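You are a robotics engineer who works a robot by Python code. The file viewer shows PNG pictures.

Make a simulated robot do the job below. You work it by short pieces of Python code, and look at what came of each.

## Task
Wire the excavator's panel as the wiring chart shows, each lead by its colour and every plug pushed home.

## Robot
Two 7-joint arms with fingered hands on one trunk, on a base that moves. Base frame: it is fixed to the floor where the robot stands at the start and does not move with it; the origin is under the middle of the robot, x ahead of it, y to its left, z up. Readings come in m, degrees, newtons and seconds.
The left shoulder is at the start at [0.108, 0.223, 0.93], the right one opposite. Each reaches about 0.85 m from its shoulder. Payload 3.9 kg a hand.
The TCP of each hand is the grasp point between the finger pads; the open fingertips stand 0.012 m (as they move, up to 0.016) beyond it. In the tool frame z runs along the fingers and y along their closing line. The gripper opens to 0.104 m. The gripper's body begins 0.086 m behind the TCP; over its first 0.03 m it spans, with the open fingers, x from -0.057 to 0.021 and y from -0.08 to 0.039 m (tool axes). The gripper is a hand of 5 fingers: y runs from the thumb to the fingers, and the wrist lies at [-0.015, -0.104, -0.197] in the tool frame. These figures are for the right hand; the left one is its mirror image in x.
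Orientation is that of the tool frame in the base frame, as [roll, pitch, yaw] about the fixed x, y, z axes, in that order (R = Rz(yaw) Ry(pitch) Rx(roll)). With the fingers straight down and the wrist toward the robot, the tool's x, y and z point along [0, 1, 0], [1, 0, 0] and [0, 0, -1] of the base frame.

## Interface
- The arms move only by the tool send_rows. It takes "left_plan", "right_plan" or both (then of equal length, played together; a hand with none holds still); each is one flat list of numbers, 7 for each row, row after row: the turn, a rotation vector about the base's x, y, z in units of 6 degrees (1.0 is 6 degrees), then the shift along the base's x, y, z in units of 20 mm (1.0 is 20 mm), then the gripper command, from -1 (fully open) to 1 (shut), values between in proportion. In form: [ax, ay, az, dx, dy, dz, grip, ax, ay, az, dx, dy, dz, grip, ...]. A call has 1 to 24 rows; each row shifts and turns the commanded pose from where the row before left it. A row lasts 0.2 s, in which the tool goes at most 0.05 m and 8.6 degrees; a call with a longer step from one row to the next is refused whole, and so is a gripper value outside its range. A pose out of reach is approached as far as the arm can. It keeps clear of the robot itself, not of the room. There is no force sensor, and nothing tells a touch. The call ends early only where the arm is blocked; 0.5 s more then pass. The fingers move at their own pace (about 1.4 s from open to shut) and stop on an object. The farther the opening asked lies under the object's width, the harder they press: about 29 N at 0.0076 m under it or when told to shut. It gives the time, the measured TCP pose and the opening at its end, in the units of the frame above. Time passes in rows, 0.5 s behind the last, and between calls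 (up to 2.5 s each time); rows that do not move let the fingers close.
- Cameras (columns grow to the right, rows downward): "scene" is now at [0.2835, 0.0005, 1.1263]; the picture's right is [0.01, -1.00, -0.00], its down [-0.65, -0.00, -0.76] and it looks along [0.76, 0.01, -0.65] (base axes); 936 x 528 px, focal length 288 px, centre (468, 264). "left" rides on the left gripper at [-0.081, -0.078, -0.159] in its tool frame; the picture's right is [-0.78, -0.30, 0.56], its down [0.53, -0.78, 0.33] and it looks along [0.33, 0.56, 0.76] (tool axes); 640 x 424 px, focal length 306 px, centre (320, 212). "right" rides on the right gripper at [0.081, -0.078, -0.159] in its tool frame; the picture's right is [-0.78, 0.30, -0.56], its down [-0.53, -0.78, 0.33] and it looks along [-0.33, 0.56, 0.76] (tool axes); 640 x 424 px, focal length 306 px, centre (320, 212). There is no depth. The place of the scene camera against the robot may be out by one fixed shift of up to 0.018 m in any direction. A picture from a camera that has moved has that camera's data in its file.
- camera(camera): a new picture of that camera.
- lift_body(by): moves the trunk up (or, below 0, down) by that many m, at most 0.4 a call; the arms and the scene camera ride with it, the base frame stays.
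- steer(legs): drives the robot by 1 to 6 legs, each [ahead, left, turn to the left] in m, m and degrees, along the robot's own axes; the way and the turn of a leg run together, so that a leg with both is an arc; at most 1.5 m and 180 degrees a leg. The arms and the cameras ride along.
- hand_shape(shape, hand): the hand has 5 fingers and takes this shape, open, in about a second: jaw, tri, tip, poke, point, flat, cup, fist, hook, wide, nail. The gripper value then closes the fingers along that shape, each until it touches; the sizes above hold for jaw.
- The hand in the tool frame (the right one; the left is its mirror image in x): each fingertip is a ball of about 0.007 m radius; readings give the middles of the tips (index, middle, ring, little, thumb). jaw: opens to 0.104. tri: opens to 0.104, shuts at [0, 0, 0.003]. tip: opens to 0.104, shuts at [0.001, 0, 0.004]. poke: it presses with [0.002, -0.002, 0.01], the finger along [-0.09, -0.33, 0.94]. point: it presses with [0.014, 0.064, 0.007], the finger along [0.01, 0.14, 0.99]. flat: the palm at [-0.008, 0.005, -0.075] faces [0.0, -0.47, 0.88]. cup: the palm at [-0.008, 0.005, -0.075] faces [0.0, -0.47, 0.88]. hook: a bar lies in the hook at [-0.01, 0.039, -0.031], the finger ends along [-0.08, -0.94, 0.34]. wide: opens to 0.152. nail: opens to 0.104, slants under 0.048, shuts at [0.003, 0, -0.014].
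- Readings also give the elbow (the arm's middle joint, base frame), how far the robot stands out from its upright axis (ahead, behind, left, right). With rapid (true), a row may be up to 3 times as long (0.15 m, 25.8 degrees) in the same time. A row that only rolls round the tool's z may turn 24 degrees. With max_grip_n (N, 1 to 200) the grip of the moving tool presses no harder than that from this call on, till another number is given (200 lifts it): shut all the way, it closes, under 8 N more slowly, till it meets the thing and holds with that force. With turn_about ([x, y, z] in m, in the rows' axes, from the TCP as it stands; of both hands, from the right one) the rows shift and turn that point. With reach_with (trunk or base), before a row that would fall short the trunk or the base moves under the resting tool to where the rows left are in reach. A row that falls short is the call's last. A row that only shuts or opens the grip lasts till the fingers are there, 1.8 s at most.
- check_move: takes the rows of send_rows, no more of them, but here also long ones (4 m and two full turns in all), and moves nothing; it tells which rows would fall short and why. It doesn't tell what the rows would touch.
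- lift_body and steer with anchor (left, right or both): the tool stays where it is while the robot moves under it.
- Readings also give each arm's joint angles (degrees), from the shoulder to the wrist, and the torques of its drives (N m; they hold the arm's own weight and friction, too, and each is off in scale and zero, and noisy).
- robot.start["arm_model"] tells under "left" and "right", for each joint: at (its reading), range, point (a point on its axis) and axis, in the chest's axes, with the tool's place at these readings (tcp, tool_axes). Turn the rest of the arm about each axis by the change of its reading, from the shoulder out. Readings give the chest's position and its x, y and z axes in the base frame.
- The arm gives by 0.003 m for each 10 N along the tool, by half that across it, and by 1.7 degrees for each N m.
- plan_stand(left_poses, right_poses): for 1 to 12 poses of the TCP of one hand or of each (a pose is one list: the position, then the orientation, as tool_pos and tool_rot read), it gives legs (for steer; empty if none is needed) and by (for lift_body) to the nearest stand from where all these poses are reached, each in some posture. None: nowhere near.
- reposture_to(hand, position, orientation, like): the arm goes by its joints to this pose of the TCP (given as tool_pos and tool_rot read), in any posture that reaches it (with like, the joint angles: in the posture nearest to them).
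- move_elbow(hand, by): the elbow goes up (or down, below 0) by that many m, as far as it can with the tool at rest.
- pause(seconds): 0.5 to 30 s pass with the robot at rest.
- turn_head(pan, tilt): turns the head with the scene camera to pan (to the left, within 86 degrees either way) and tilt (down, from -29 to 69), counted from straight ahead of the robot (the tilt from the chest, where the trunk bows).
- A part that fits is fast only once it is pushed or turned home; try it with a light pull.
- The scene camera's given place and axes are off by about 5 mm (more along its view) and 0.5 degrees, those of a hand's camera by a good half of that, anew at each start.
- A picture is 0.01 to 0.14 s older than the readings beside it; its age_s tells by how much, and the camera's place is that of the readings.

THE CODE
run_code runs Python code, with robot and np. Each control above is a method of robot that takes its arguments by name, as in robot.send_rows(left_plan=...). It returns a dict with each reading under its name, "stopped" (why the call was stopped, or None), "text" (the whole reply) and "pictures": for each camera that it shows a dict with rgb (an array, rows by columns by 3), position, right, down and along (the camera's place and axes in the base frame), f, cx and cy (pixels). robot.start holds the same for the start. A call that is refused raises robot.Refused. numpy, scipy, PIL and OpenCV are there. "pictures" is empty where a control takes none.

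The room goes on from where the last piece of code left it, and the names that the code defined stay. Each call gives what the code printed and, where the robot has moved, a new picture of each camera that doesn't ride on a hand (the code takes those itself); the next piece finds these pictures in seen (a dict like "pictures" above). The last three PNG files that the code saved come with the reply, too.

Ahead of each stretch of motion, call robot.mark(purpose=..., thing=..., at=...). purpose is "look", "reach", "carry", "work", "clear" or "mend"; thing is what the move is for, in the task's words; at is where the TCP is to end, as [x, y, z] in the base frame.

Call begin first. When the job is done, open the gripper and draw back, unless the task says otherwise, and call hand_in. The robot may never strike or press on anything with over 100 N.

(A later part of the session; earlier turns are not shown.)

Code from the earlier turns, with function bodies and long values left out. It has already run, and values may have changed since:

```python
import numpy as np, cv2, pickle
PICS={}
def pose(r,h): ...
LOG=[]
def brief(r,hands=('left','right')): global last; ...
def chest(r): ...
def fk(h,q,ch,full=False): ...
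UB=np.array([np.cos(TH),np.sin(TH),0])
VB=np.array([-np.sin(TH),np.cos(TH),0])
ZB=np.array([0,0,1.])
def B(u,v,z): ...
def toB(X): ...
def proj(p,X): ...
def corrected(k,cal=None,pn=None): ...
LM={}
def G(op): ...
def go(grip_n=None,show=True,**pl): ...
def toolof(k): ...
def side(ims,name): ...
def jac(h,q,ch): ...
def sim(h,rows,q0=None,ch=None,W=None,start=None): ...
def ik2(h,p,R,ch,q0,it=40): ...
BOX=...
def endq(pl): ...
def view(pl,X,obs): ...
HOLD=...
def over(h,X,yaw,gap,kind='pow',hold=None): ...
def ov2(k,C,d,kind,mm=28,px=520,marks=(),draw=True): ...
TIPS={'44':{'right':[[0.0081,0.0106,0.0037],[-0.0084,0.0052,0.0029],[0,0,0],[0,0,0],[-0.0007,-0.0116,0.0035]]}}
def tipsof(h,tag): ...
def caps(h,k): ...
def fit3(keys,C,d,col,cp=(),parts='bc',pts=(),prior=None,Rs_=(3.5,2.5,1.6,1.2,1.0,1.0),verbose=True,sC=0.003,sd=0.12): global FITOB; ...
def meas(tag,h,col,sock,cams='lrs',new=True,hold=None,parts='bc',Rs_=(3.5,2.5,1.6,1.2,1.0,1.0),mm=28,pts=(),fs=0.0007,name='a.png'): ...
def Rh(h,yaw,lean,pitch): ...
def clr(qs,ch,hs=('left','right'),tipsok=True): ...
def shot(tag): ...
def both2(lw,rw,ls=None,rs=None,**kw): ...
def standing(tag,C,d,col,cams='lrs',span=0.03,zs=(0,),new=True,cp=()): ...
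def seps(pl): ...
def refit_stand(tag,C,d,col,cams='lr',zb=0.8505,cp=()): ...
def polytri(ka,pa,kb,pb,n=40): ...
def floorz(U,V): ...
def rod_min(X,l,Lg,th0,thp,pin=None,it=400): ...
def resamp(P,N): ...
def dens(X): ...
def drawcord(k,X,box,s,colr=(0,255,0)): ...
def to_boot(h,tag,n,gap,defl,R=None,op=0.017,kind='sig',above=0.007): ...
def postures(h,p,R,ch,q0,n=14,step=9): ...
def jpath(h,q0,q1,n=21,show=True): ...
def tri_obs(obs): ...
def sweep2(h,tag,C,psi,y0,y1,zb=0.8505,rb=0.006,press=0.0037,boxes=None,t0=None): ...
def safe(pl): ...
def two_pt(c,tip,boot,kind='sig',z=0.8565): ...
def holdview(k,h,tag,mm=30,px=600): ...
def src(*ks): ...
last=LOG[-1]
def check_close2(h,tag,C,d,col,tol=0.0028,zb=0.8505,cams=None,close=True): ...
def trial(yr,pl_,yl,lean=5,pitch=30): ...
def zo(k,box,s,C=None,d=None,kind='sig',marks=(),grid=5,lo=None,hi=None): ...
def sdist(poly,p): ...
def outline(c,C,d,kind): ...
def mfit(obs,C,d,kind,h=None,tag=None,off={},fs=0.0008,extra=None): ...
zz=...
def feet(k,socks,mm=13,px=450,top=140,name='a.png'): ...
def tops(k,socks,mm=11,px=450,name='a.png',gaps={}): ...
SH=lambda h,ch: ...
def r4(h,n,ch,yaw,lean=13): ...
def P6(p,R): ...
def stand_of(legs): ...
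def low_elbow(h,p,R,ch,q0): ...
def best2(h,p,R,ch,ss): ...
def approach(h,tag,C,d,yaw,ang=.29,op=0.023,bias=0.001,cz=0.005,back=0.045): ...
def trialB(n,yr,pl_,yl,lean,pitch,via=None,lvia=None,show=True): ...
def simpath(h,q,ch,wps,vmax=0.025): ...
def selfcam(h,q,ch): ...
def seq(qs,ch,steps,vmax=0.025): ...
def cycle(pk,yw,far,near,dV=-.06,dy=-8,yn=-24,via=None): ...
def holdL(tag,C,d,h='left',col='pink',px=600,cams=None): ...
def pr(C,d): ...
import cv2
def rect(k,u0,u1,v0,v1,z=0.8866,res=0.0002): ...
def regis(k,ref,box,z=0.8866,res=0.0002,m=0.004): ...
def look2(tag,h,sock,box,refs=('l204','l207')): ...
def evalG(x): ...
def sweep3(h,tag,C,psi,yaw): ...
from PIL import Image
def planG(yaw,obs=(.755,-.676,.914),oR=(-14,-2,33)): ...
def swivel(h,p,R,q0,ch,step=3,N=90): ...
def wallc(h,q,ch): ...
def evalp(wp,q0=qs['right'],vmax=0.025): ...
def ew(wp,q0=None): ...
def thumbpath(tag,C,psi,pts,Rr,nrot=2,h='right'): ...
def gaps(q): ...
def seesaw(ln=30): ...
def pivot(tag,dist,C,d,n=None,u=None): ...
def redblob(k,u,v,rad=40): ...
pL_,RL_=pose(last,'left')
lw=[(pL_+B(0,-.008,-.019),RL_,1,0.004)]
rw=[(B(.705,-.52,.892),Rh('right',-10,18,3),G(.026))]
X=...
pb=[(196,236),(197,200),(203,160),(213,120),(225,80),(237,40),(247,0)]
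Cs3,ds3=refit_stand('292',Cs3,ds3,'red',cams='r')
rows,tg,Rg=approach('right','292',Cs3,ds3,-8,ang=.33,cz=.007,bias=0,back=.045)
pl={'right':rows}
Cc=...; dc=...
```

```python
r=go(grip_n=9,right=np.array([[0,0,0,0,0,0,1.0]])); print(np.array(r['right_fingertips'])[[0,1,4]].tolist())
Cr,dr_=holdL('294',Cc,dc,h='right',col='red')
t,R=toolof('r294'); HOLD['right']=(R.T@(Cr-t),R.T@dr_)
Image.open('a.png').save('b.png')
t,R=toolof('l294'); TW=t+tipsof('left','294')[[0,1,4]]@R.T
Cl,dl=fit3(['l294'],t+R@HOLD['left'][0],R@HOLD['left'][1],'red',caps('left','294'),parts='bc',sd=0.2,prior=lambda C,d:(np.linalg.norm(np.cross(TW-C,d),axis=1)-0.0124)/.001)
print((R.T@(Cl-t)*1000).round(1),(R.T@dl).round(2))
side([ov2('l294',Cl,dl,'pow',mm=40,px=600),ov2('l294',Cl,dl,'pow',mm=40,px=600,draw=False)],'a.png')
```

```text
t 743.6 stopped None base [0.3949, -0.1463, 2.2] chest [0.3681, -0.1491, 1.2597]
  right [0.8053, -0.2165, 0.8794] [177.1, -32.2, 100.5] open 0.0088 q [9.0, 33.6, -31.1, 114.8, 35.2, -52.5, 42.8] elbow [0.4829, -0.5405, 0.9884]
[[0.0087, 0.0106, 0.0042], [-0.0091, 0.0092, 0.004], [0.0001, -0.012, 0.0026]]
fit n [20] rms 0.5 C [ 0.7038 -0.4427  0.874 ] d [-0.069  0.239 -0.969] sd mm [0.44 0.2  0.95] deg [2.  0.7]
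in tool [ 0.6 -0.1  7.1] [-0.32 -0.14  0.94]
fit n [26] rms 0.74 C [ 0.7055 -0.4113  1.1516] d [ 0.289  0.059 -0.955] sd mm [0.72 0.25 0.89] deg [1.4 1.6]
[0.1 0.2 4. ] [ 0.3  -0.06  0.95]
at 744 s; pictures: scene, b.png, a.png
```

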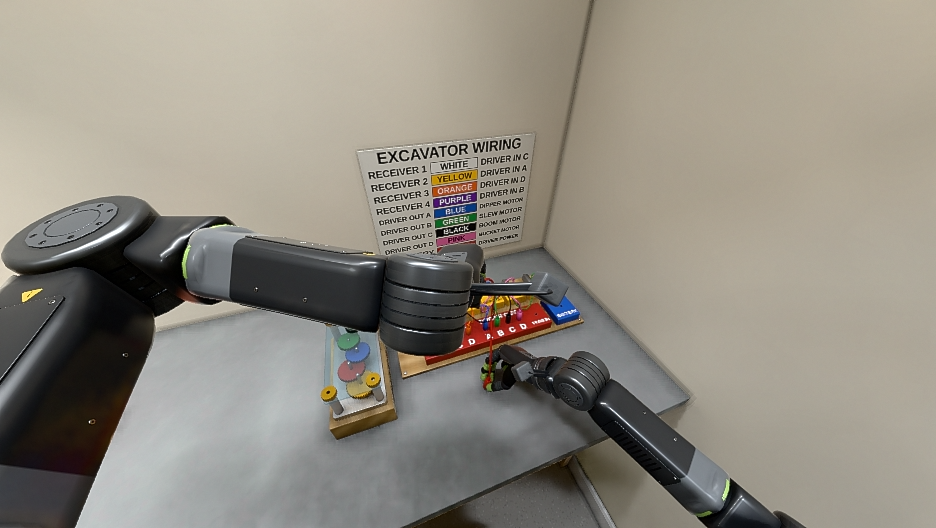

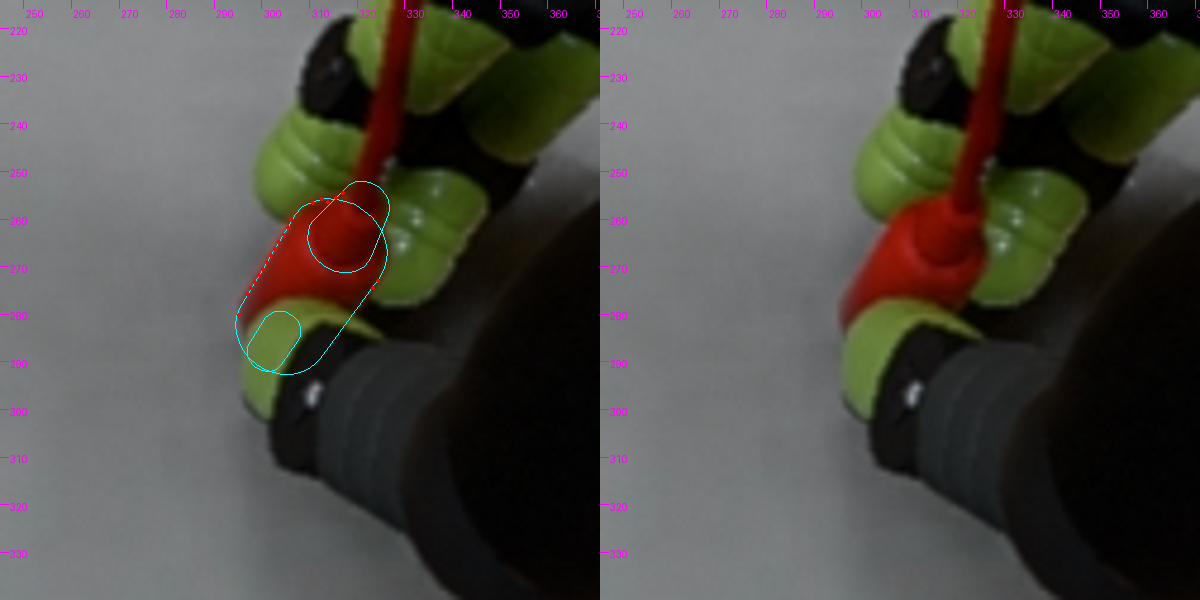

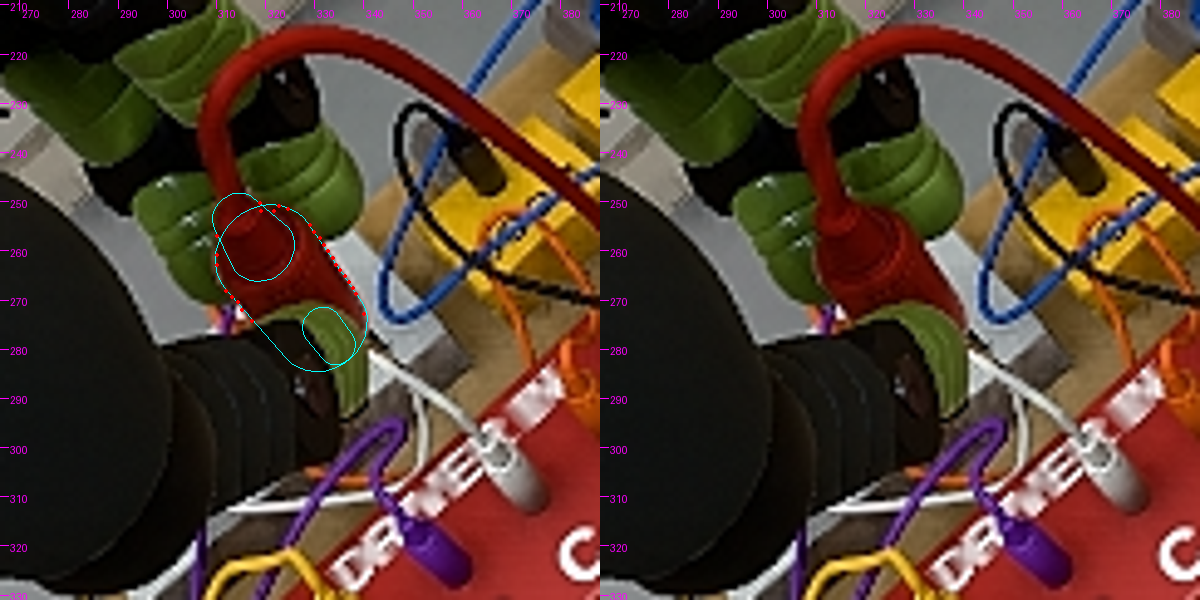

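```python
HOLD['left']=(np.array([.0001,.0004,.0045]),np.array([.31,-.05,.95])/np.linalg.norm([.31,-.05,.95]))
HOLD['right']=(np.array([.0006,-.0001,.0071]),np.array([-.32,-.10,.94])/np.linalg.norm([.32,.1,.94]))
ch=chest(last); qs={h:np.array(last[h+'_joint angles'],float) for h in('left','right')}
def planBT(yr,lpos=(.755,-.53,.94),lR=(-18,17,22)):
    pR,RR=over('right',LM['BT'],yr,0.009,'pow')
    rw=[(B(.71,-.48,.905),Rh('right',-10,28,3),1,0.016),(B(.735,-.60,.935),Rh('right',(yr-10)/2,22,0),1),(pR+B(-.045,.012,.022),RR,1),(pR+B(-.016,.002,.004),RR,1,0.012),(pR,RR,1,0.007)]
    lw=[(B(.70,-.395,1.115),Rh('left',-21,10,19),1),(B(.715,-.43,1.03),Rh('left',-20,13,20),1),(B(.74,-.50,.96),Rh('left',-19,16,21),1),(B(*lpos),Rh('left',*lR),1,0.016)]
    pl=both2(lw,rw,vmax=0.024); seps(pl); view(pl,LM['BT']+ZB*0.008,'left'); o=sim('right',np.vstack([pl['right'],[0,0,0,0,0,-1,1]])); print('gaps',np.min([gaps(x[0])[0] for x in o],0)); print(); return pl,pR,RR
for yr in (-12,-22): pl,pR,RR=planBT(yr)
qB=endq(pl)
for yl in (-12,-22,-32,-42):
    pP,RP=over('left',LM['PW'],yl,-0.012,'pow')
    seq(qB,ch,[(f'PW {yl}',[(B(.79,-.60,.945),RP,None),(pP+ZB*.022,RP,None),(pP,RP,None)],[(pR+ZB*.06,RR,None),(B(.775,-.75,.96),Rh('right',-14,0,25),None),(B(.755,-.745,.914),Rh('right',-14,-2,33),None)])])
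```

```text
left 20 q [  74.    3. -107.   94.    7.  -72.  116.] elbow end [ 0.7  -0.13  1.16] minV -0.132 minZ 1.161 wrist [ 0.62 -0.41  1.07] err 0.0 margin 12.0
right 20 q [ 38.  40. -26.  72.  62. -54.   5.] elbow end [ 0.4  -0.72  1.07] minV -0.739 minZ 0.989 wrist [ 0.69 -0.77  1.1 ] err 0.0 margin 27.0
[(0.008, 'r:wallR', 19, 'wrist'), (0.052, 'r:pOD', 7, 'fing'), (0.053, 'l:pOB', 19, 'fing'), (0.056, 'l:pOC', 19, 'fing'), (0.057, 'l:pOA', 19, 'fing')]
sep [0.26, 0.25, 0.23, 0.22, 0.21, 0.2, 0.2, 0.2, 0.21, 0.22, 0.23, 0.24, 0.24, 0.24, 0.23, 0.23, 0.22, 0.22, 0.21, 0.21]
zL [1.15, 1.13, 1.12, 1.1, 1.09, 1.07, 1.06, 1.04, 1.03, 1.02, 1.01, 1.0, 0.98, 0.97, 0.97, 0.96, 0.95, 0.95, 0.94, 0.94]
zR [0.89, 0.9, 0.9, 0.91, 0.92, 0.92, 0.93, 0.93, 0.94, 0.94, 0.94, 0.94, 0.95, 0.95, 0.94, 0.93, 0.93, 0.93, 0.92, 0.92]
left cam sees at [458. 146.] dist 0.358 elev 31.0 az -43 [(0.033, 'r:thumb'), (0.046, 'l:wrist'), (0.048, 'r:fing')]
head [(0.025, 'r:thumb'), (0.044, 'r:thenar'), (0.045, 'r:fing')]
gaps [0.047 0.033]

left 20 q [  74.    3. -107.   94.    7.  -72.  116.] elbow end [ 0.7  -0.13  1.16] minV -0.132 minZ 1.161 wrist [ 0.62 -0.41  1.07] err 0.0 margin 12.0
right 20 q [ 35.  39. -25.  78.  49. -54.  22.] elbow end [ 0.39 -0.71  1.06] minV -0.733 minZ 0.989 wrist [ 0.69 -0.75  1.1 ] err 0.0 margin 27.0
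[(0.032, 'r:wallR', 18, 'wrist'), (0.053, 'l:pOB', 19, 'fing'), (0.053, 'r:pOD', 7, 'fing'), (0.056, 'l:pOC', 19, 'fing'), (0.057, 'l:pOA', 19, 'fing')]
sep [0.26, 0.25, 0.23, 0.22, 0.21, 0.2, 0.2, 0.2, 0.21, 0.21, 0.23, 0.24, 0.24, 0.24, 0.23, 0.23, 0.22, 0.22, 0.21, 0.21]
zL [1.15, 1.13, 1.12, 1.1, 1.09, 1.07, 1.06, 1.04, 1.03, 1.02, 1.01, 1.0, 0.98, 0.97, 0.97, 0.96, 0.95, 0.95, 0.94, 0.94]
zR [0.89, 0.9, 0.9, 0.91, 0.92, 0.92, 0.93, 0.93, 0.94, 0.94, 0.94, 0.94, 0.95, 0.95, 0.94, 0.93, 0.93, 0.93, 0.92, 0.92]
left cam sees at [458. 146.] dist 0.358 elev 31.0 az -43 [(0.03, 'r:thumb'), (0.046, 'l:wrist'), (0.048, 'r:fing')]
head [(0.021, 'r:thumb'), (0.039, 'r:thenar'), (0.045, 'r:fing')]
gaps [0.053 0.064]

## PW -12 9 [('arms', -0.028), ('lpOD', -0.004), ('lpOC', 0.003)]
    left [68, -22, -86, 34, 34, -49, 82] mg 0 q6max -44 err 0.013 E [ 0.63 -0.25  1.15] minV -0.258 minZ 1.09 selfcam 0.071
    right [4, 42, -11, 101, 9, -29, 34] mg 41 q6max -28 err 0.0 E [ 0.26 -0.7   1.02] minV -0.738 minZ 1.02 selfcam 0.059
## PW -22 9 [('arms', -0.012), ('lpOD', -0.007), ('lpOC', 0.015)]
    left [66, -23, -78, 26, 36, -42, 64] mg 0 q6max -40 err 0.029 E [ 0.62 -0.26  1.15] minV -0.259 minZ 1.15 selfcam 0.071
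    right [4, 42, -11, 101, 9, -29, 34] mg 41 q6max -28 err 0.0 E [ 0.26 -0.7   1.02] minV -0.738 minZ 1.02 selfcam 0.059
## PW -32 9 [('lpDipper', -0.004), ('lpOD', 0.001), ('arms', 0.004)]
    left [82, -22, -147, 21, 114, -23, 57] mg 0 q6max -22 err 0.12 E [ 0.65 -0.25  1.2 ] minV -0.258 minZ 1.17 selfcam 0.067
    right [4, 42, -11, 101, 9, -29, 34] mg 41 q6max -28 err 0.0 E [ 0.26 -0.7   1.02] minV -0.738 minZ 1.02 selfcam 0.059
## PW -42 9 [('lpOD', -0.001), ('lpOC', 0.025), ('arms', 0.027)]
    left [69, -23, -83, 20, 74, -34, 20] mg 0 q6max -32 err 0.008 E [ 0.63 -0.26  1.16] minV -0.26 minZ 1.16 selfcam 0.06
    right [4, 42, -11, 101, 9, -29, 34] mg 41 q6max -28 err 0.0 E [ 0.26 -0.7   1.02] minV -0.738 minZ 1.02 selfcam 0.059
at 744 s; pictures: none, as the robot has not moved
```

```python
def lowered(dz):
    ch2=(ch[0]+ZB*dz,ch[1]); q=qs['right'].copy(); p,R=fk('right',q,ch)
    for s in np.linspace(0,1,11)[1:]: q,_,_=ik2('right',p,R,(ch[0]+ZB*dz*s,ch[1]),q)
    return ch2,dict(left=qs['left'],right=q)
for dz in (-0.10,-0.13):
    ch2,q0=lowered(dz); print(dz,q0['right'].round(),toB(jac('right',q0['right'],ch2)[3][3]).round(3))
    pR,RR=over('right',LM['BT'],-20,0.009,'pow')
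    rw=[(B(.71,-.48,.905),Rh('right',-10,28,3),1,0.016),(B(.735,-.60,.935),Rh('right',-15,22,0),1),(pR+B(-.045,.012,.022),RR,1),(pR+B(-.016,.002,.004),RR,1,0.012),(pR-ZB*.02,RR,1,0.007)]
    lw=[(B(.705,-.41,1.02),Rh('left',-20,13,20),1),(B(.735,-.49,.96),Rh('left',-19,16,21),1),(B(.755,-.53,.94),Rh('left',-18,17,22),1,0.016)]
    qB=seq(q0,ch2,[('BT',lw,rw)])
    for yl in (-22,-32,-42):
        pP,RP=over('left',LM['PW'],yl,-0.012,'pow')
        q2=seq(qB,ch2,[(f'obs',None,[(pR+ZB*.06,RR,None),(B(.775,-.75,.96),Rh('right',-14,0,25),None),(B(.755,-.745,.914),Rh('right',-14,-2,33),None)]),(f'PW {yl}',[(B(.79,-.60,.945),RP,None),(pP+ZB*.022,RP,None),(pP,RP,None)],None)])
print(last['stands out'])
```

```text
-0.1 [ 18.  35. -28. 126.  40. -69.  50.] [ 0.334 -0.678  0.905]
## BT 21 [('rwallR', 0.025), ('arms', 0.039), ('lpOB', 0.049)]
    left [83, 4, -99, 101, 19, -77, 110] mg 14 q6max -76 err 0.0 E [ 0.72 -0.13  1.12] minV -0.127 minZ 1.12 selfcam 0.067
    right [41, 40, -22, 82, 52, -65, 22] mg 17 q6max -64 err 0.0 E [ 0.4  -0.72  0.98] minV -0.746 minZ 0.91 selfcam 0.056
## obs 10 [('rwallR', 0.021), ('lpOB', 0.049), ('lpOC', 0.052)]
    right [9, 50, -9, 112, 19, -43, 33] mg 32 q6max -42 err 0.0 E [ 0.27 -0.73  0.95] minV -0.756 minZ 0.95 selfcam 0.055
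## PW -22 8 [('lpOD', -0.003), ('lpOC', 0.015), ('lpOB', 0.036)]
    left [80, -18, -91, 42, 54, -50, 71] mg 4 q6max -49 err 0.0 E [ 0.66 -0.24  1.11] minV -0.242 minZ 1.11 selfcam 0.072
## obs 10 [('rwallR', 0.021), ('lpOB', 0.049), ('lpOC', 0.052)]
    right [9, 50, -9, 112, 19, -43, 33] mg 32 q6max -42 err 0.0 E [ 0.27 -0.73  0.95] minV -0.756 minZ 0.95 selfcam 0.055
## PW -32 8 [('lpOD', 0.004), ('lpOC', 0.024), ('lpOB', 0.035)]
    left [81, -17, -91, 39, 65, -44, 54] mg 6 q6max -44 err 0.0 E [ 0.66 -0.24  1.11] minV -0.236 minZ 1.11 selfcam 0.069
## obs 10 [('rwallR', 0.021), ('lpOB', 0.049), ('lpOC', 0.052)]
    right [9, 50, -9, 112, 19, -43, 33] mg 32 q6max -42 err 0.0 E [ 0.27 -0.73  0.95] minV -0.756 minZ 0.95 selfcam 0.055
## PW -42 9 [('lpOD', 0.003), ('lpOC', 0.029), ('lpOB', 0.035)]
    left [81, -18, -90, 33, 79, -41, 32] mg 5 q6max -41 err 0.0 E [ 0.66 -0.24  1.11] minV -0.24 minZ 1.11 selfcam 0.063
-0.13 [ 22.  35. -27. 128.  42. -74.  52.] [ 0.35  -0.682  0.882]
## BT 21 [('rwallR', 0.025), ('arms', 0.035), ('lpOB', 0.049)]
    left [86, 5, -96, 102, 23, -78, 108] mg 14 q6max -78 err 0.0 E [ 0.72 -0.13  1.1 ] minV -0.126 minZ 1.1 selfcam 0.067
    right [44, 41, -21, 84, 52, -69, 23] mg 15 q6max -68 err 0.0 E [ 0.41 -0.73  0.96] minV -0.748 minZ 0.89 selfcam 0.055
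## obs 10 [('rwallR', 0.018), ('lpOB', 0.049), ('lgear', 0.052)]
    right [12, 52, -9, 114, 23, -47, 33] mg 29 q6max -46 err 0.0 E [ 0.28 -0.74  0.93] minV -0.759 minZ 0.93 selfcam 0.054
## PW -22 8 [('lpOD', -0.003), ('lpOC', 0.015), ('lpOB', 0.036)]
    left [83, -17, -88, 44, 55, -53, 70] mg 5 q6max -52 err 0.0 E [ 0.66 -0.24  1.09] minV -0.239 minZ 1.09 selfcam 0.072
## obs 10 [('rwallR', 0.018), ('lpOB', 0.049), ('lgear', 0.052)]
    right [12, 52, -9, 114, 23, -47, 33] mg 29 q6max -46 err 0.0 E [ 0.28 -0.74  0.93] minV -0.759 minZ 0.93 selfcam 0.054
## PW -32 8 [('lpOD', 0.004), ('lpOC', 0.024), ('lpOB', 0.035)]
    left [83, -16, -88, 42, 65, -47, 54] mg 6 q6max -47 err 0.0 E [ 0.67 -0.23  1.09] minV -0.233 minZ 1.09 selfcam 0.069
## obs 10 [('rwallR', 0.018), ('lpOB', 0.049), ('lgear', 0.052)]
    right [12, 52, -9, 114, 23, -47, 33] mg 29 q6max -46 err 0.0 E [ 0.28 -0.74  0.93] minV -0.759 minZ 0.93 selfcam 0.054
## PW -42 9 [('lpOD', 0.003), ('lpOC', 0.029), ('lpOB', 0.035)]
    left [83, -17, -87, 36, 78, -45, 33] mg 6 q6max -44 err 0.0 E [ 0.67 -0.24  1.09] minV -0.236 minZ 1.09 selfcam 0.063
[0.458, 0.315, 0.366, 0.473]
at 744 s; pictures: none, as the robot has not moved
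```

```python
pR,RR=over('right',LM['BT'],-20,0.020,'pow')
rw=[(B(.71,-.48,.905),Rh('right',-10,28,3),1,0.016),(B(.735,-.60,.935),Rh('right',-15,22,0),1),(pR+B(-.045,.014,.010),RR,1),(pR,RR,1,0.012)]
lw=[(B(.705,-.41,1.115),Rh('left',-21,10,19),1),(B(.73,-.47,1.075),Rh('left',-20,14,21),1),(B(.755,-.535,1.04),Rh('left',-18,17,22),1,0.016)]
pl=both2(lw,rw,vmax=0.024); seps(pl); ok=safe(pl)
qq=endq(pl); p,R=fk('right',qq['right'],ch); q=qq['right']
for s in np.linspace(0,1,11)[1:]: q,_,_=ik2('right',p,R,(ch[0]-ZB*.1*s,ch[1]),q)
print(q.round(),toB(jac('right',q,(ch[0]-ZB*.1,ch[1]))[3][3]).round(3))
```

```text
left 19 q [ 83.   4. -99. 100.  19. -77. 110.] elbow end [ 0.72 -0.13  1.22] minV -0.131 minZ 1.219 wrist [ 0.62 -0.41  1.17] err 0.0 margin 15.0
right 19 q [ 36.  40. -25.  78.  52. -55.  20.] elbow end [ 0.39 -0.72  1.06] minV -0.734 minZ 0.989 wrist [ 0.69 -0.75  1.11] err 0.0 margin 27.0
[(0.027, 'r:wallR', 18, 'wrist'), (0.053, 'r:pOD', 7, 'fing'), (0.058, 'r:pOC', 6, 'fing'), (0.06, 'r:bench', 0, 'mcp2'), (0.061, 'arms', 3, ('tips', 'cam'))]
sep [0.26, 0.24, 0.23, 0.22, 0.21, 0.2, 0.2, 0.2, 0.2, 0.2, 0.21, 0.22, 0.23, 0.23, 0.23, 0.23, 0.23, 0.23, 0.23]
zL [1.15, 1.13, 1.12, 1.11, 1.1, 1.09, 1.09, 1.08, 1.08, 1.07, 1.07, 1.06, 1.06, 1.05, 1.05, 1.05, 1.04, 1.04, 1.04]
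zR [0.89, 0.89, 0.9, 0.91, 0.92, 0.92, 0.93, 0.93, 0.94, 0.94, 0.94, 0.94, 0.94, 0.95, 0.95, 0.94, 0.94, 0.94, 0.94]
safe
[ 45.  43. -24.  85.  53. -67.  24.] [ 0.407 -0.735  0.998]
at 744 s; pictures: scene
```

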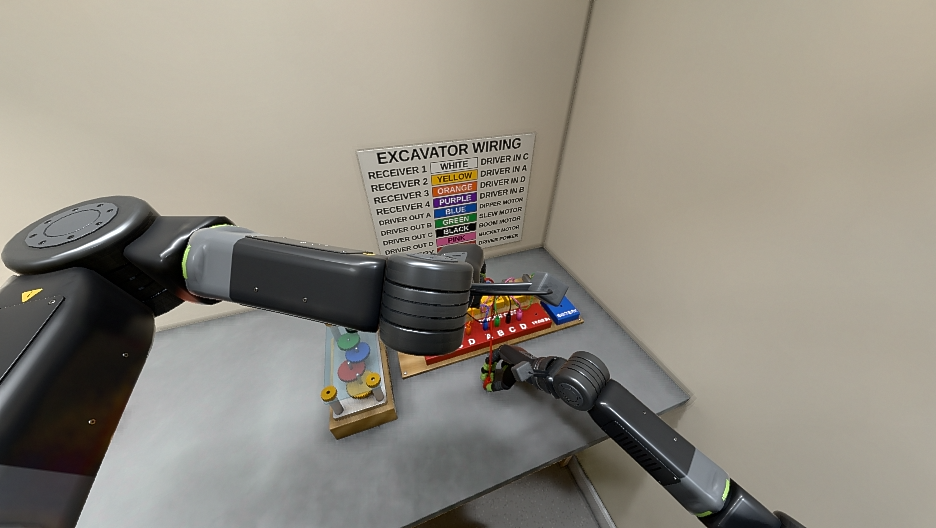

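```python
robot.mark(purpose='carry',thing='red lead to BATTERY socket',at=pR.tolist())
r=go(**pl); shot('295'); print(TIPS['295'])
Image.fromarray(np.hstack([PICS['l295']['rgb'],PICS['r295']['rgb']])).save('b.png')
```

```text
t 748.1 stopped None base [0.3949, -0.1463, 2.2] chest [0.37, -0.1507, 1.2621]
  left [0.8818, -0.2845, 1.04] [157.1, 15.7, 82.8] open 0.0083 q [82.7, 3.8, -98.8, 100.4, 18.9, -76.9, 109.7] elbow [0.723, 0.0913, 1.2181]
  right [1.011, -0.4415, 0.9344] [174.1, -18.4, 89.2] open 0.0084 q [35.8, 39.6, -24.4, 78.8, 50.5, -55.0, 20.6] elbow [0.5875, -0.5645, 1.0643]
{'left': [[-0.0078, 0.0115, 0.0043], [0.0096, 0.0093, 0.0041], [0.0251, -0.005, -0.0653], [0.0371, -0.0049, -0.0709], [-0.0004, -0.011, 0.0026]], 'right': [[0.0087, 0.0106, 0.0042], [-0.0078, 0.0076, 0.0039], [-0.025, -0.0042, -0.0653], [-0.0372, -0.006, -0.0715], [0.0001, -0.0114, 0.002]]}
at 748 s; pictures: scene, b.png
```

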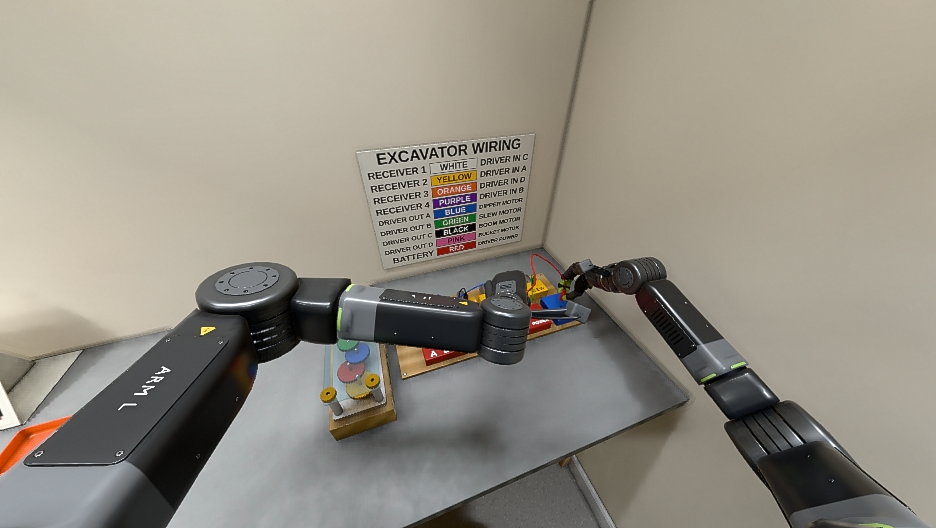

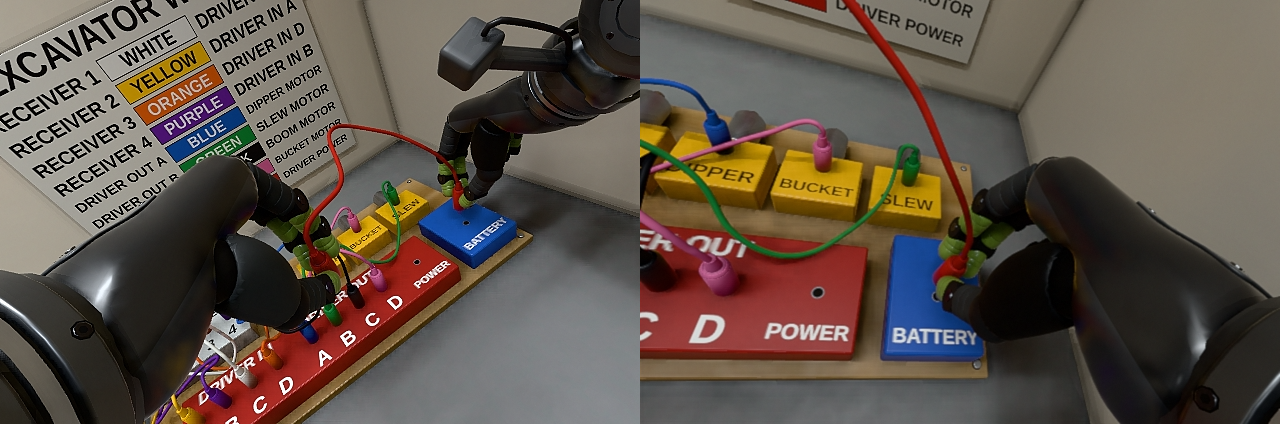

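```python
robot.mark(purpose='carry',thing='red lead to DRIVER POWER socket',at=B(.755,-.535,.94).tolist())
r=robot.lift_body(by=-0.10,anchor='right'); brief(r); print(r['chest axes'],toB(pose(r,'left')[0]),toB(pose(r,'right')[0]),toB(np.array(r['right_elbow'])))
C,d,hd=meas('296','right','red','BT',cams='lr',name=None); print(TIPS['296'])
zz('296',C,d,'pow',[LM['BT']],cams='lrs',mm=36,X=C+d*.016)
Image.fromarray(np.hstack([PICS['l296']['rgb'],PICS['r296']['rgb']])).save('b.png')
```

```text
t 750.0 stopped the arm was blocked; the commanded pose is now the measured one base [0.3949, -0.1463, 2.2] chest [0.378, -0.1492, 1.1825]
  left [0.8842, -0.284, 0.9633] [157.1, 15.7, 82.8] open 0.0052 q [56.3, 1.3, -71.2, 101.9, 0.5, -83.6, 79.4] elbow [0.677, 0.0756, 0.996]
  right [1.012, -0.4421, 0.9349] [174.0, -18.4, 89.1] open 0.0084 q [42.8, 43.5, -23.2, 86.7, 52.5, -65.2, 25.7] elbow [0.6077, -0.5832, 1.01]
[[0.9986, 0.0384, -0.0353], [-0.0384, 0.9993, 0.002], [0.0354, -0.0006, 0.9994]] [ 0.7588 -0.5354  0.9633] [ 0.8335 -0.7245  0.9349] [ 0.4055 -0.7382  1.01  ]
l296 2 marks rms 0.15 pn [ 0.1 -0.9  0. ] [-0.06 -0.01 -0.03]
r296 1 marks rms 0.01 pn [0.3 0.  0.1] [ 0.   -0.02 -0.  ]
s296 4 marks rms 0.28 pn [-0.2  0.  -0.1] [-0.01  0.03  0.06]
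predicted tip-socket mm [-0.8  1.3 19.9] d [-0.003 -0.002 -1.   ]
fit n [28, 24] rms 0.66 C [ 0.8337 -0.7203  0.9293] d [ 0.031  0.091 -0.995] sd mm [0.23 0.09 0.28] deg [0.6 0.3]
in tool [0.0016 0.0006 0.0072] [-0.225 -0.1    0.969] finger dist [11.4 12.1 12.7]
tip-socket mm [ 0.9  4.1 20.3] centre-socket [ 0.2  2.1 42.4]
{'left': [[-0.0087, 0.0103, 0.0042], [0.0087, 0.0113, 0.0037], [0.0251, -0.005, -0.0653], [0.0371, -0.0049, -0.0709], [0.0001, -0.0096, 0.003]], 'right': [[0.0087, 0.0106, 0.0042], [-0.0078, 0.0076, 0.0039], [-0.025, -0.0042, -0.0653], [-0.0372, -0.006, -0.0715], [0.0001, -0.0114, 0.002]]}
at 750 s; pictures: scene, a.png, b.png
```

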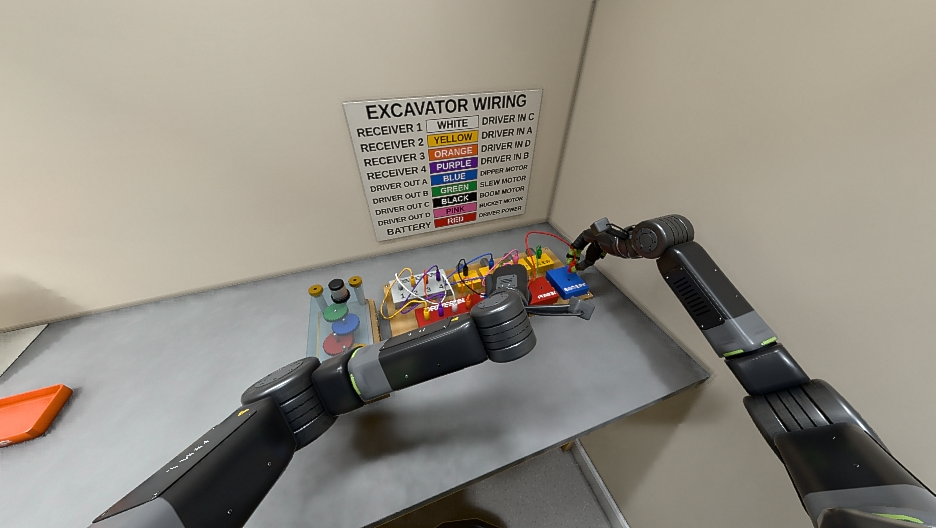

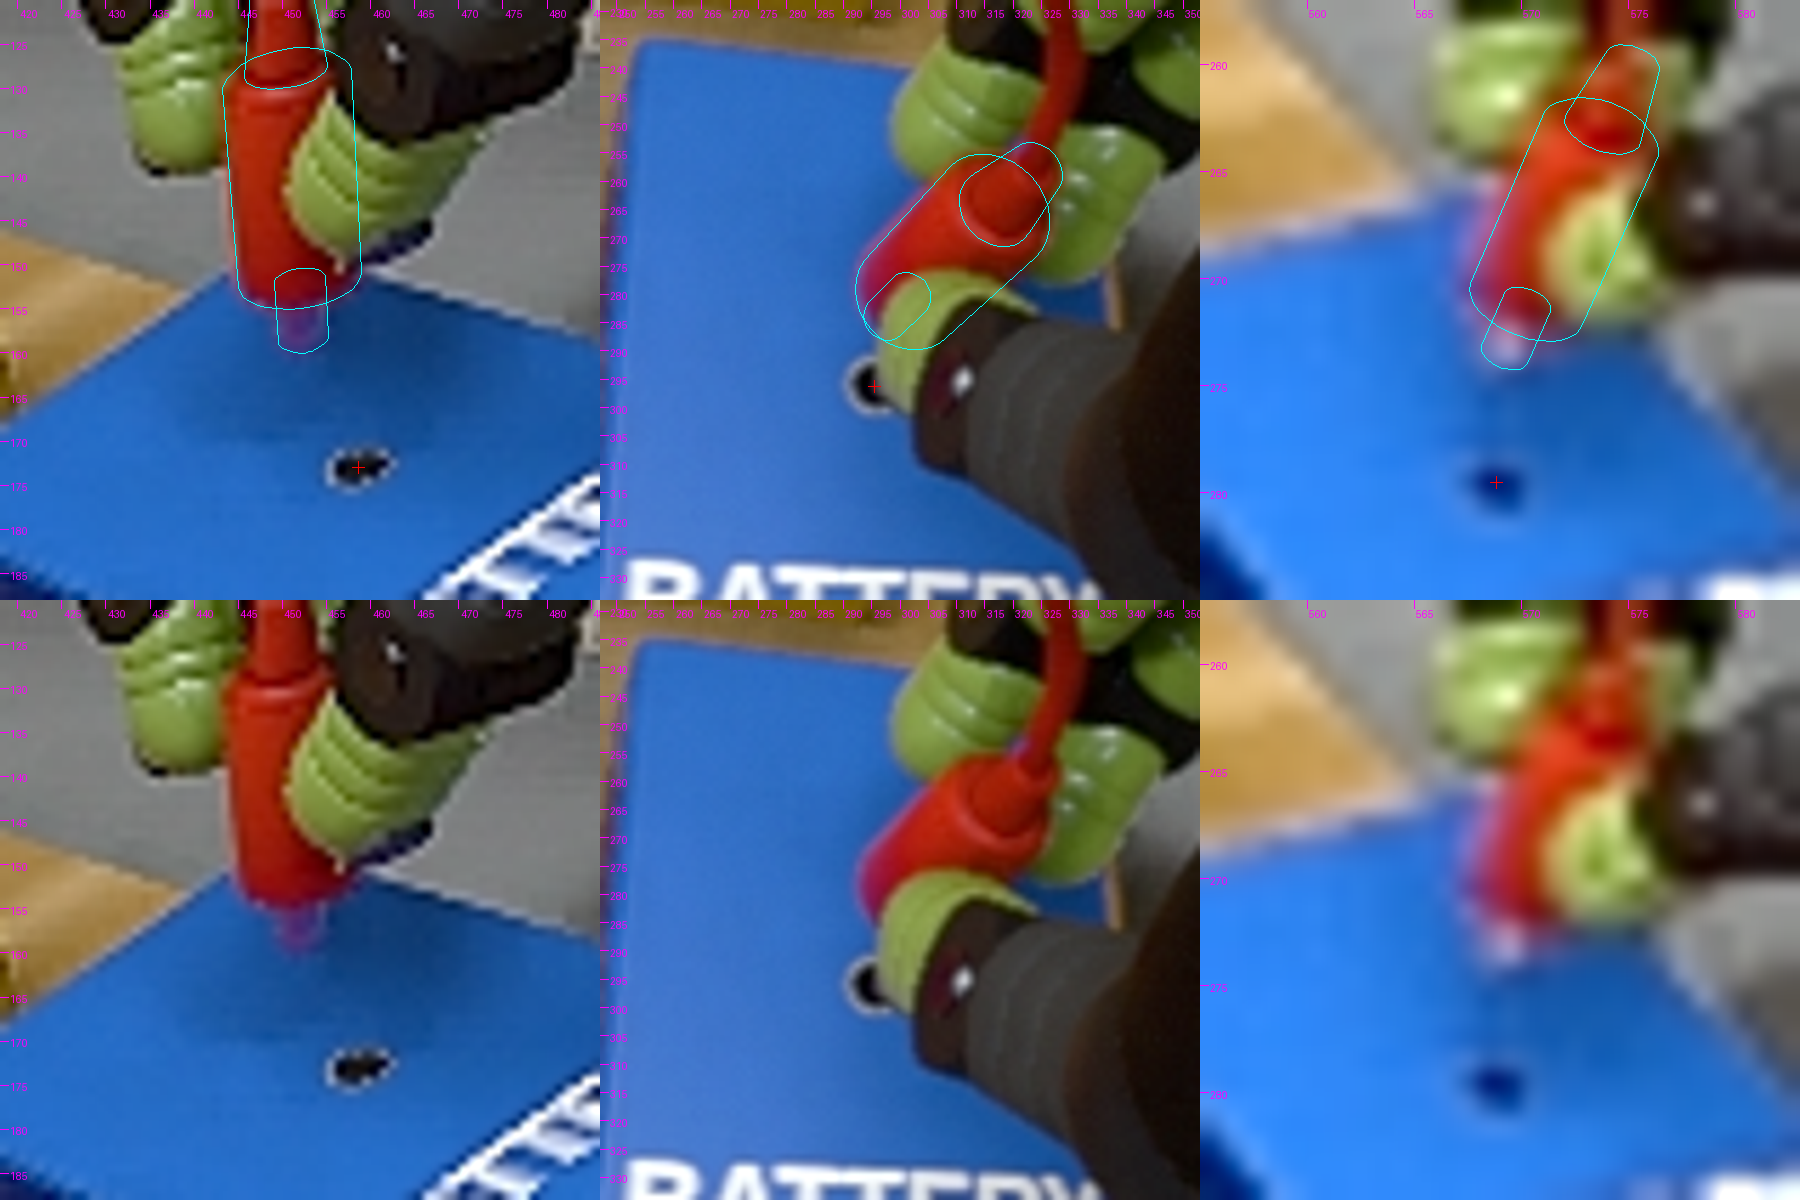

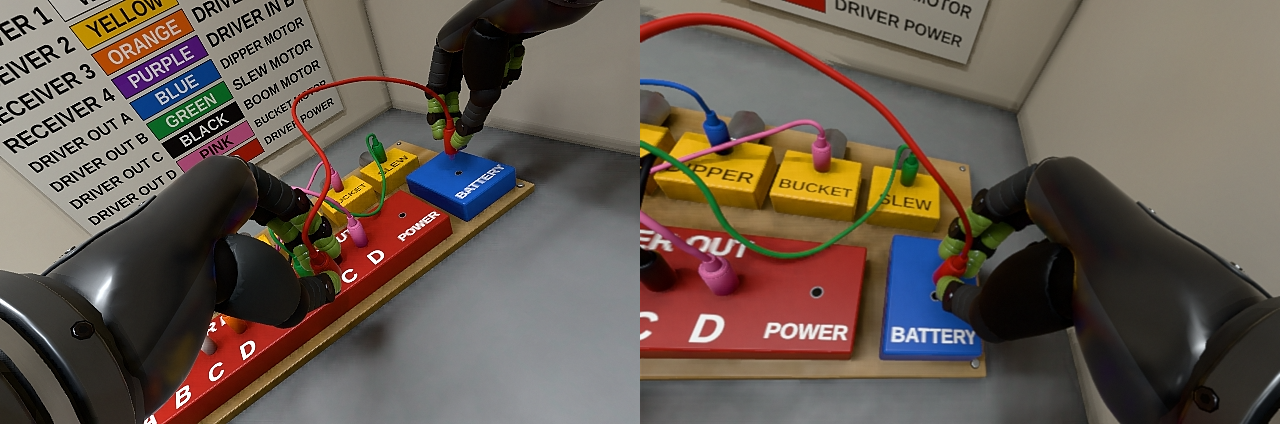

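```python
print(last['text'][:1800])
ch=chest(last); q=np.array(last['left_joint angles']); p,R,P,A=fk('left',q,ch,True)
print('elbow',toB(P[3]).round(3),toB(np.array(last['left_elbow'])).round(3),'axis',toB(A[3]).round(2),'wrist',toB(P[5]).round(3),'shoulder',toB(P[1]).round(3))
print(BOX['gear'],BOX['gearbase'],BOX['gearmotor'])
print(clr({h:np.array(last[h+'_joint angles']) for h in('left','right')},ch))
for x in LOG[-4:]: print(x['t'],x['left_joint angles'],x['left_joint torques'])
side([zo('s296',(260,255,420,415),5,grid=10),zo('s295',(270,290,430,450),5,grid=10)],'a.png')
```

```text
t: 750.0
left_tool_pos: [0.8842, -0.284, 0.9633]
left_tool_rot: [157.1, 15.7, 82.8]
left_opening: 0.0052
left_shape: tri
left_fingertips: [[-0.0087, 0.0103, 0.0042], [0.0087, 0.0113, 0.0037], [0.0251, -0.005, -0.0653], [0.0371, -0.0049, -0.0709], [0.0001, -0.0096, 0.003]]
left_joint angles: [56.3, 1.3, -71.2, 101.9, 0.5, -83.6, 79.4]
left_joint torques: [12.61, -2.9, 4.27, 3.54, -1.1, 0.51, 0.03]
left_elbow: [0.677, 0.0756, 0.996]
right_tool_pos: [1.012, -0.4421, 0.9349]
right_tool_rot: [174.0, -18.4, 89.1]
right_opening: 0.0084
right_shape: tri
right_fingertips: [[0.0087, 0.0106, 0.0042], [-0.0078, 0.0076, 0.0039], [-0.025, -0.0042, -0.0653], [-0.0372, -0.006, -0.0715], [0.0001, -0.0114, 0.002]]
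right_joint angles: [42.8, 43.5, -23.2, 86.7, 52.5, -65.2, 25.7]
right_joint torques: [13.16, 6.88, 6.12, 4.5, 0.04, 0.84, 0.04]
right_elbow: [0.6077, -0.5832, 1.01]
trunk travel left (down, up): [-0.296, 0.095]
robot x, y, heading: [0.3949, -0.1463, 2.2]
stands out: [0.647, 0.368, 0.282, 0.52]
chest position: [0.378, -0.1492, 1.1825]
chest axes: [[0.9986, 0.0384, -0.0353], [-0.0384, 0.9993, 0.002], [0.0354, -0.0006, 0.9994]]
head pan, tilt: [-5.1, 38.1]
stopped: the arm was blocked; the commanded pose is now the measured one
elbow [ 0.668 -0.131  0.996] [ 0.669 -0.13   0.996] axis [-0.61 -0.17 -0.78] wrist [ 0.619 -0.413  1.095] shoulder [ 0.41  -0.049  1.181]
([0.722, -0.236, 0.85], [0.93, -0.13, 0.987]) ([0.71, -0.243, 0.85], [0.935, -0.123, 0.9]) ([0.87, -0.205, 0.85], [0.905, -0.17, 1.012])
{'arms': np.float64(0.1151735419563977), 'lgear': np.float64(-0.010725126692585296), 'lgearmotor': np.float64(0.14021005089882854), 'lwallR': np.float64(0.28784571780208046), 'lwallB': np.float64(0.3349583746884738), 'lbench': np.float64(0.07902033292983873), 'lpanel': np.float64(0.06751697901131395), 'lpDipper': np.float64(0.15258179735038477), 'lpOA': np.float64(0.06917307349912805), 'lpR3': np.float64(0.1921300576810392), 'lpID': np.float64(0.07789416252913756), 'lpR2': np.float64(0.20927477339979644), 'lpIA': np.float64(0.13681999407264625), 'lpR4': np.float64(0.17860917855947367), 'lpIB': np.float64(0.11263169547629306), 'lpR1': np.float64(0.22923939873608093), 'lpIC': np.float64(0.09209765245290971), 'lpBoom': np.float64(0.15842972994322696), 'lpOC': np.float64(0.063002701902777), 'lgearbase': np.float64(0.03961270795831057), 'lpBucket': np.float64(0.17105613681855), 'lpOD': np.float64(0.0745008852904913), 'lpSlew': np.float64(0.21128461247978658), 'lpOB': np.float64(0.06198915317392205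), 'rgear': np.float64(0.41692925798844627), 'rgearmotor': np.float64(0.4572537622282751), 'rwallR': np.float64(0.02910857110037207), 'rwallB': np.float64(0.25589593656059495), 'rbench': np.float64(0.06566654042494181), 'rpanel': np.float64(0.03116654042494184), 'rpDipper': np.float64(0.17414382938978598), 'rpOA': np.float64(0.20329778829481168), 'rpR3': np.float64(0.33730357892811025), 'rpID': np.float64(0.2492712618572798), 'rpR2': np.float64(0.3679161564152205), 'rpIA': np.float64(0.33746661170188086), 'rpR4': np.float64(0.30692650122763615), 'rpIB': np.float64(0.31115018724066335), 'rpR1': np.float64(0.3986330379407151), 'rpIC': np.float64(0.2811607076639221), 'rpBoom': np.float64(0.23790051531888692), 'rpOC': np.float64(0.13957581317468484), 'rgearbase': np.float64(0.4423460011815791), 'rpBucket': np.float64(0.11813676325239772), 'rpOD': np.float64(0.10749833821194561), 'rpSlew': np.float64(0.07170287726088306), 'rpOB': np.float64(0.17150671056522476)}
742.3 [98.3, 17.8, -87.1, 127.2, 44.1, -94.0, 102.6] [12.5, 1.22, 5.24, -1.53, -1.09, 0.07, -0.01]
743.6 [98.3, 17.8, -87.1, 127.2, 44.1, -94.0, 102.6] [12.78, 1.1, 5.38, -1.4, -1.09, 0.02, -0.04]
748.1 [82.7, 3.8, -98.8, 100.4, 18.9, -76.9, 109.7] [14.62, 0.41, 6.19, 0.58, -1.14, 0.05, 0.03]
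750.0 [56.3, 1.3, -71.2, 101.9, 0.5, -83.6, 79.4] [12.61, -2.9, 4.27, 3.54, -1.1, 0.51, 0.03]
at 750 s; pictures: a.png
```

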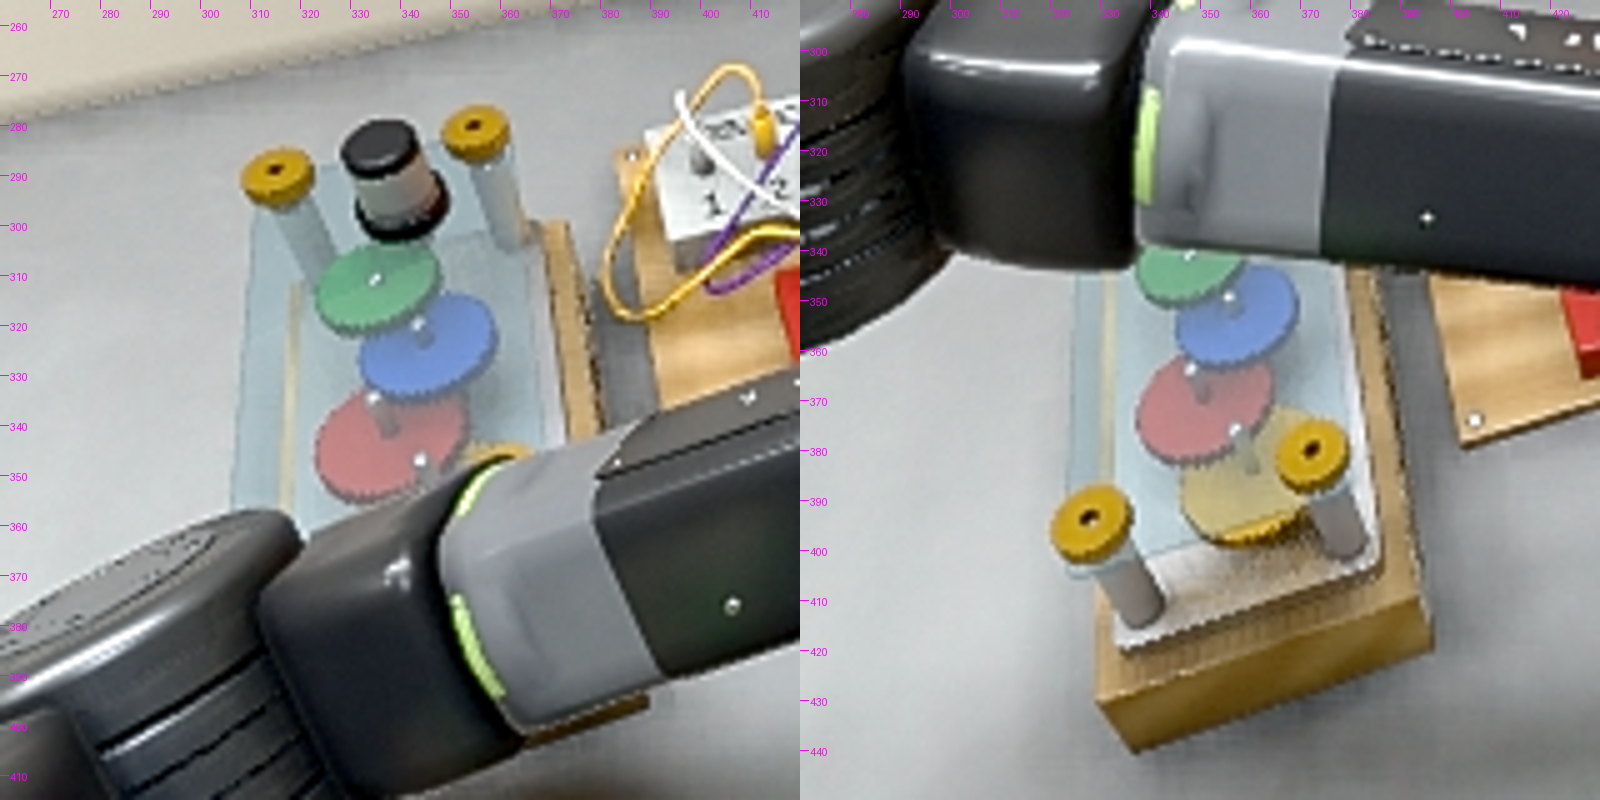

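```python
side([zo('s273',(305,295,405,445),6,grid=5),zo('s266',(305,295,405,445),6,grid=5),zo('s296',(295,265,395,415),6,grid=5)],'a.png')
def warp(k,z,res=.0004):
    U,V=np.meshgrid(np.arange(.98,.68,-res),np.arange(-.09,-.30,-res),indexing='ij'); X=U[...,None]*UB+V[...,None]*VB+z*ZB
    uv=(proj(corrected(k),X.reshape(-1,3))-0.5).reshape(*U.shape,2).astype(np.float32)
    return Image.fromarray(cv2.remap(PICS[k]['rgb'],uv[...,0],uv[...,1],cv2.INTER_CUBIC))
side([warp('s280',.987),warp('s295',.987),warp('s296',.987)],'b.png')
```

```text
at 750 s; pictures: a.png, b.png
```

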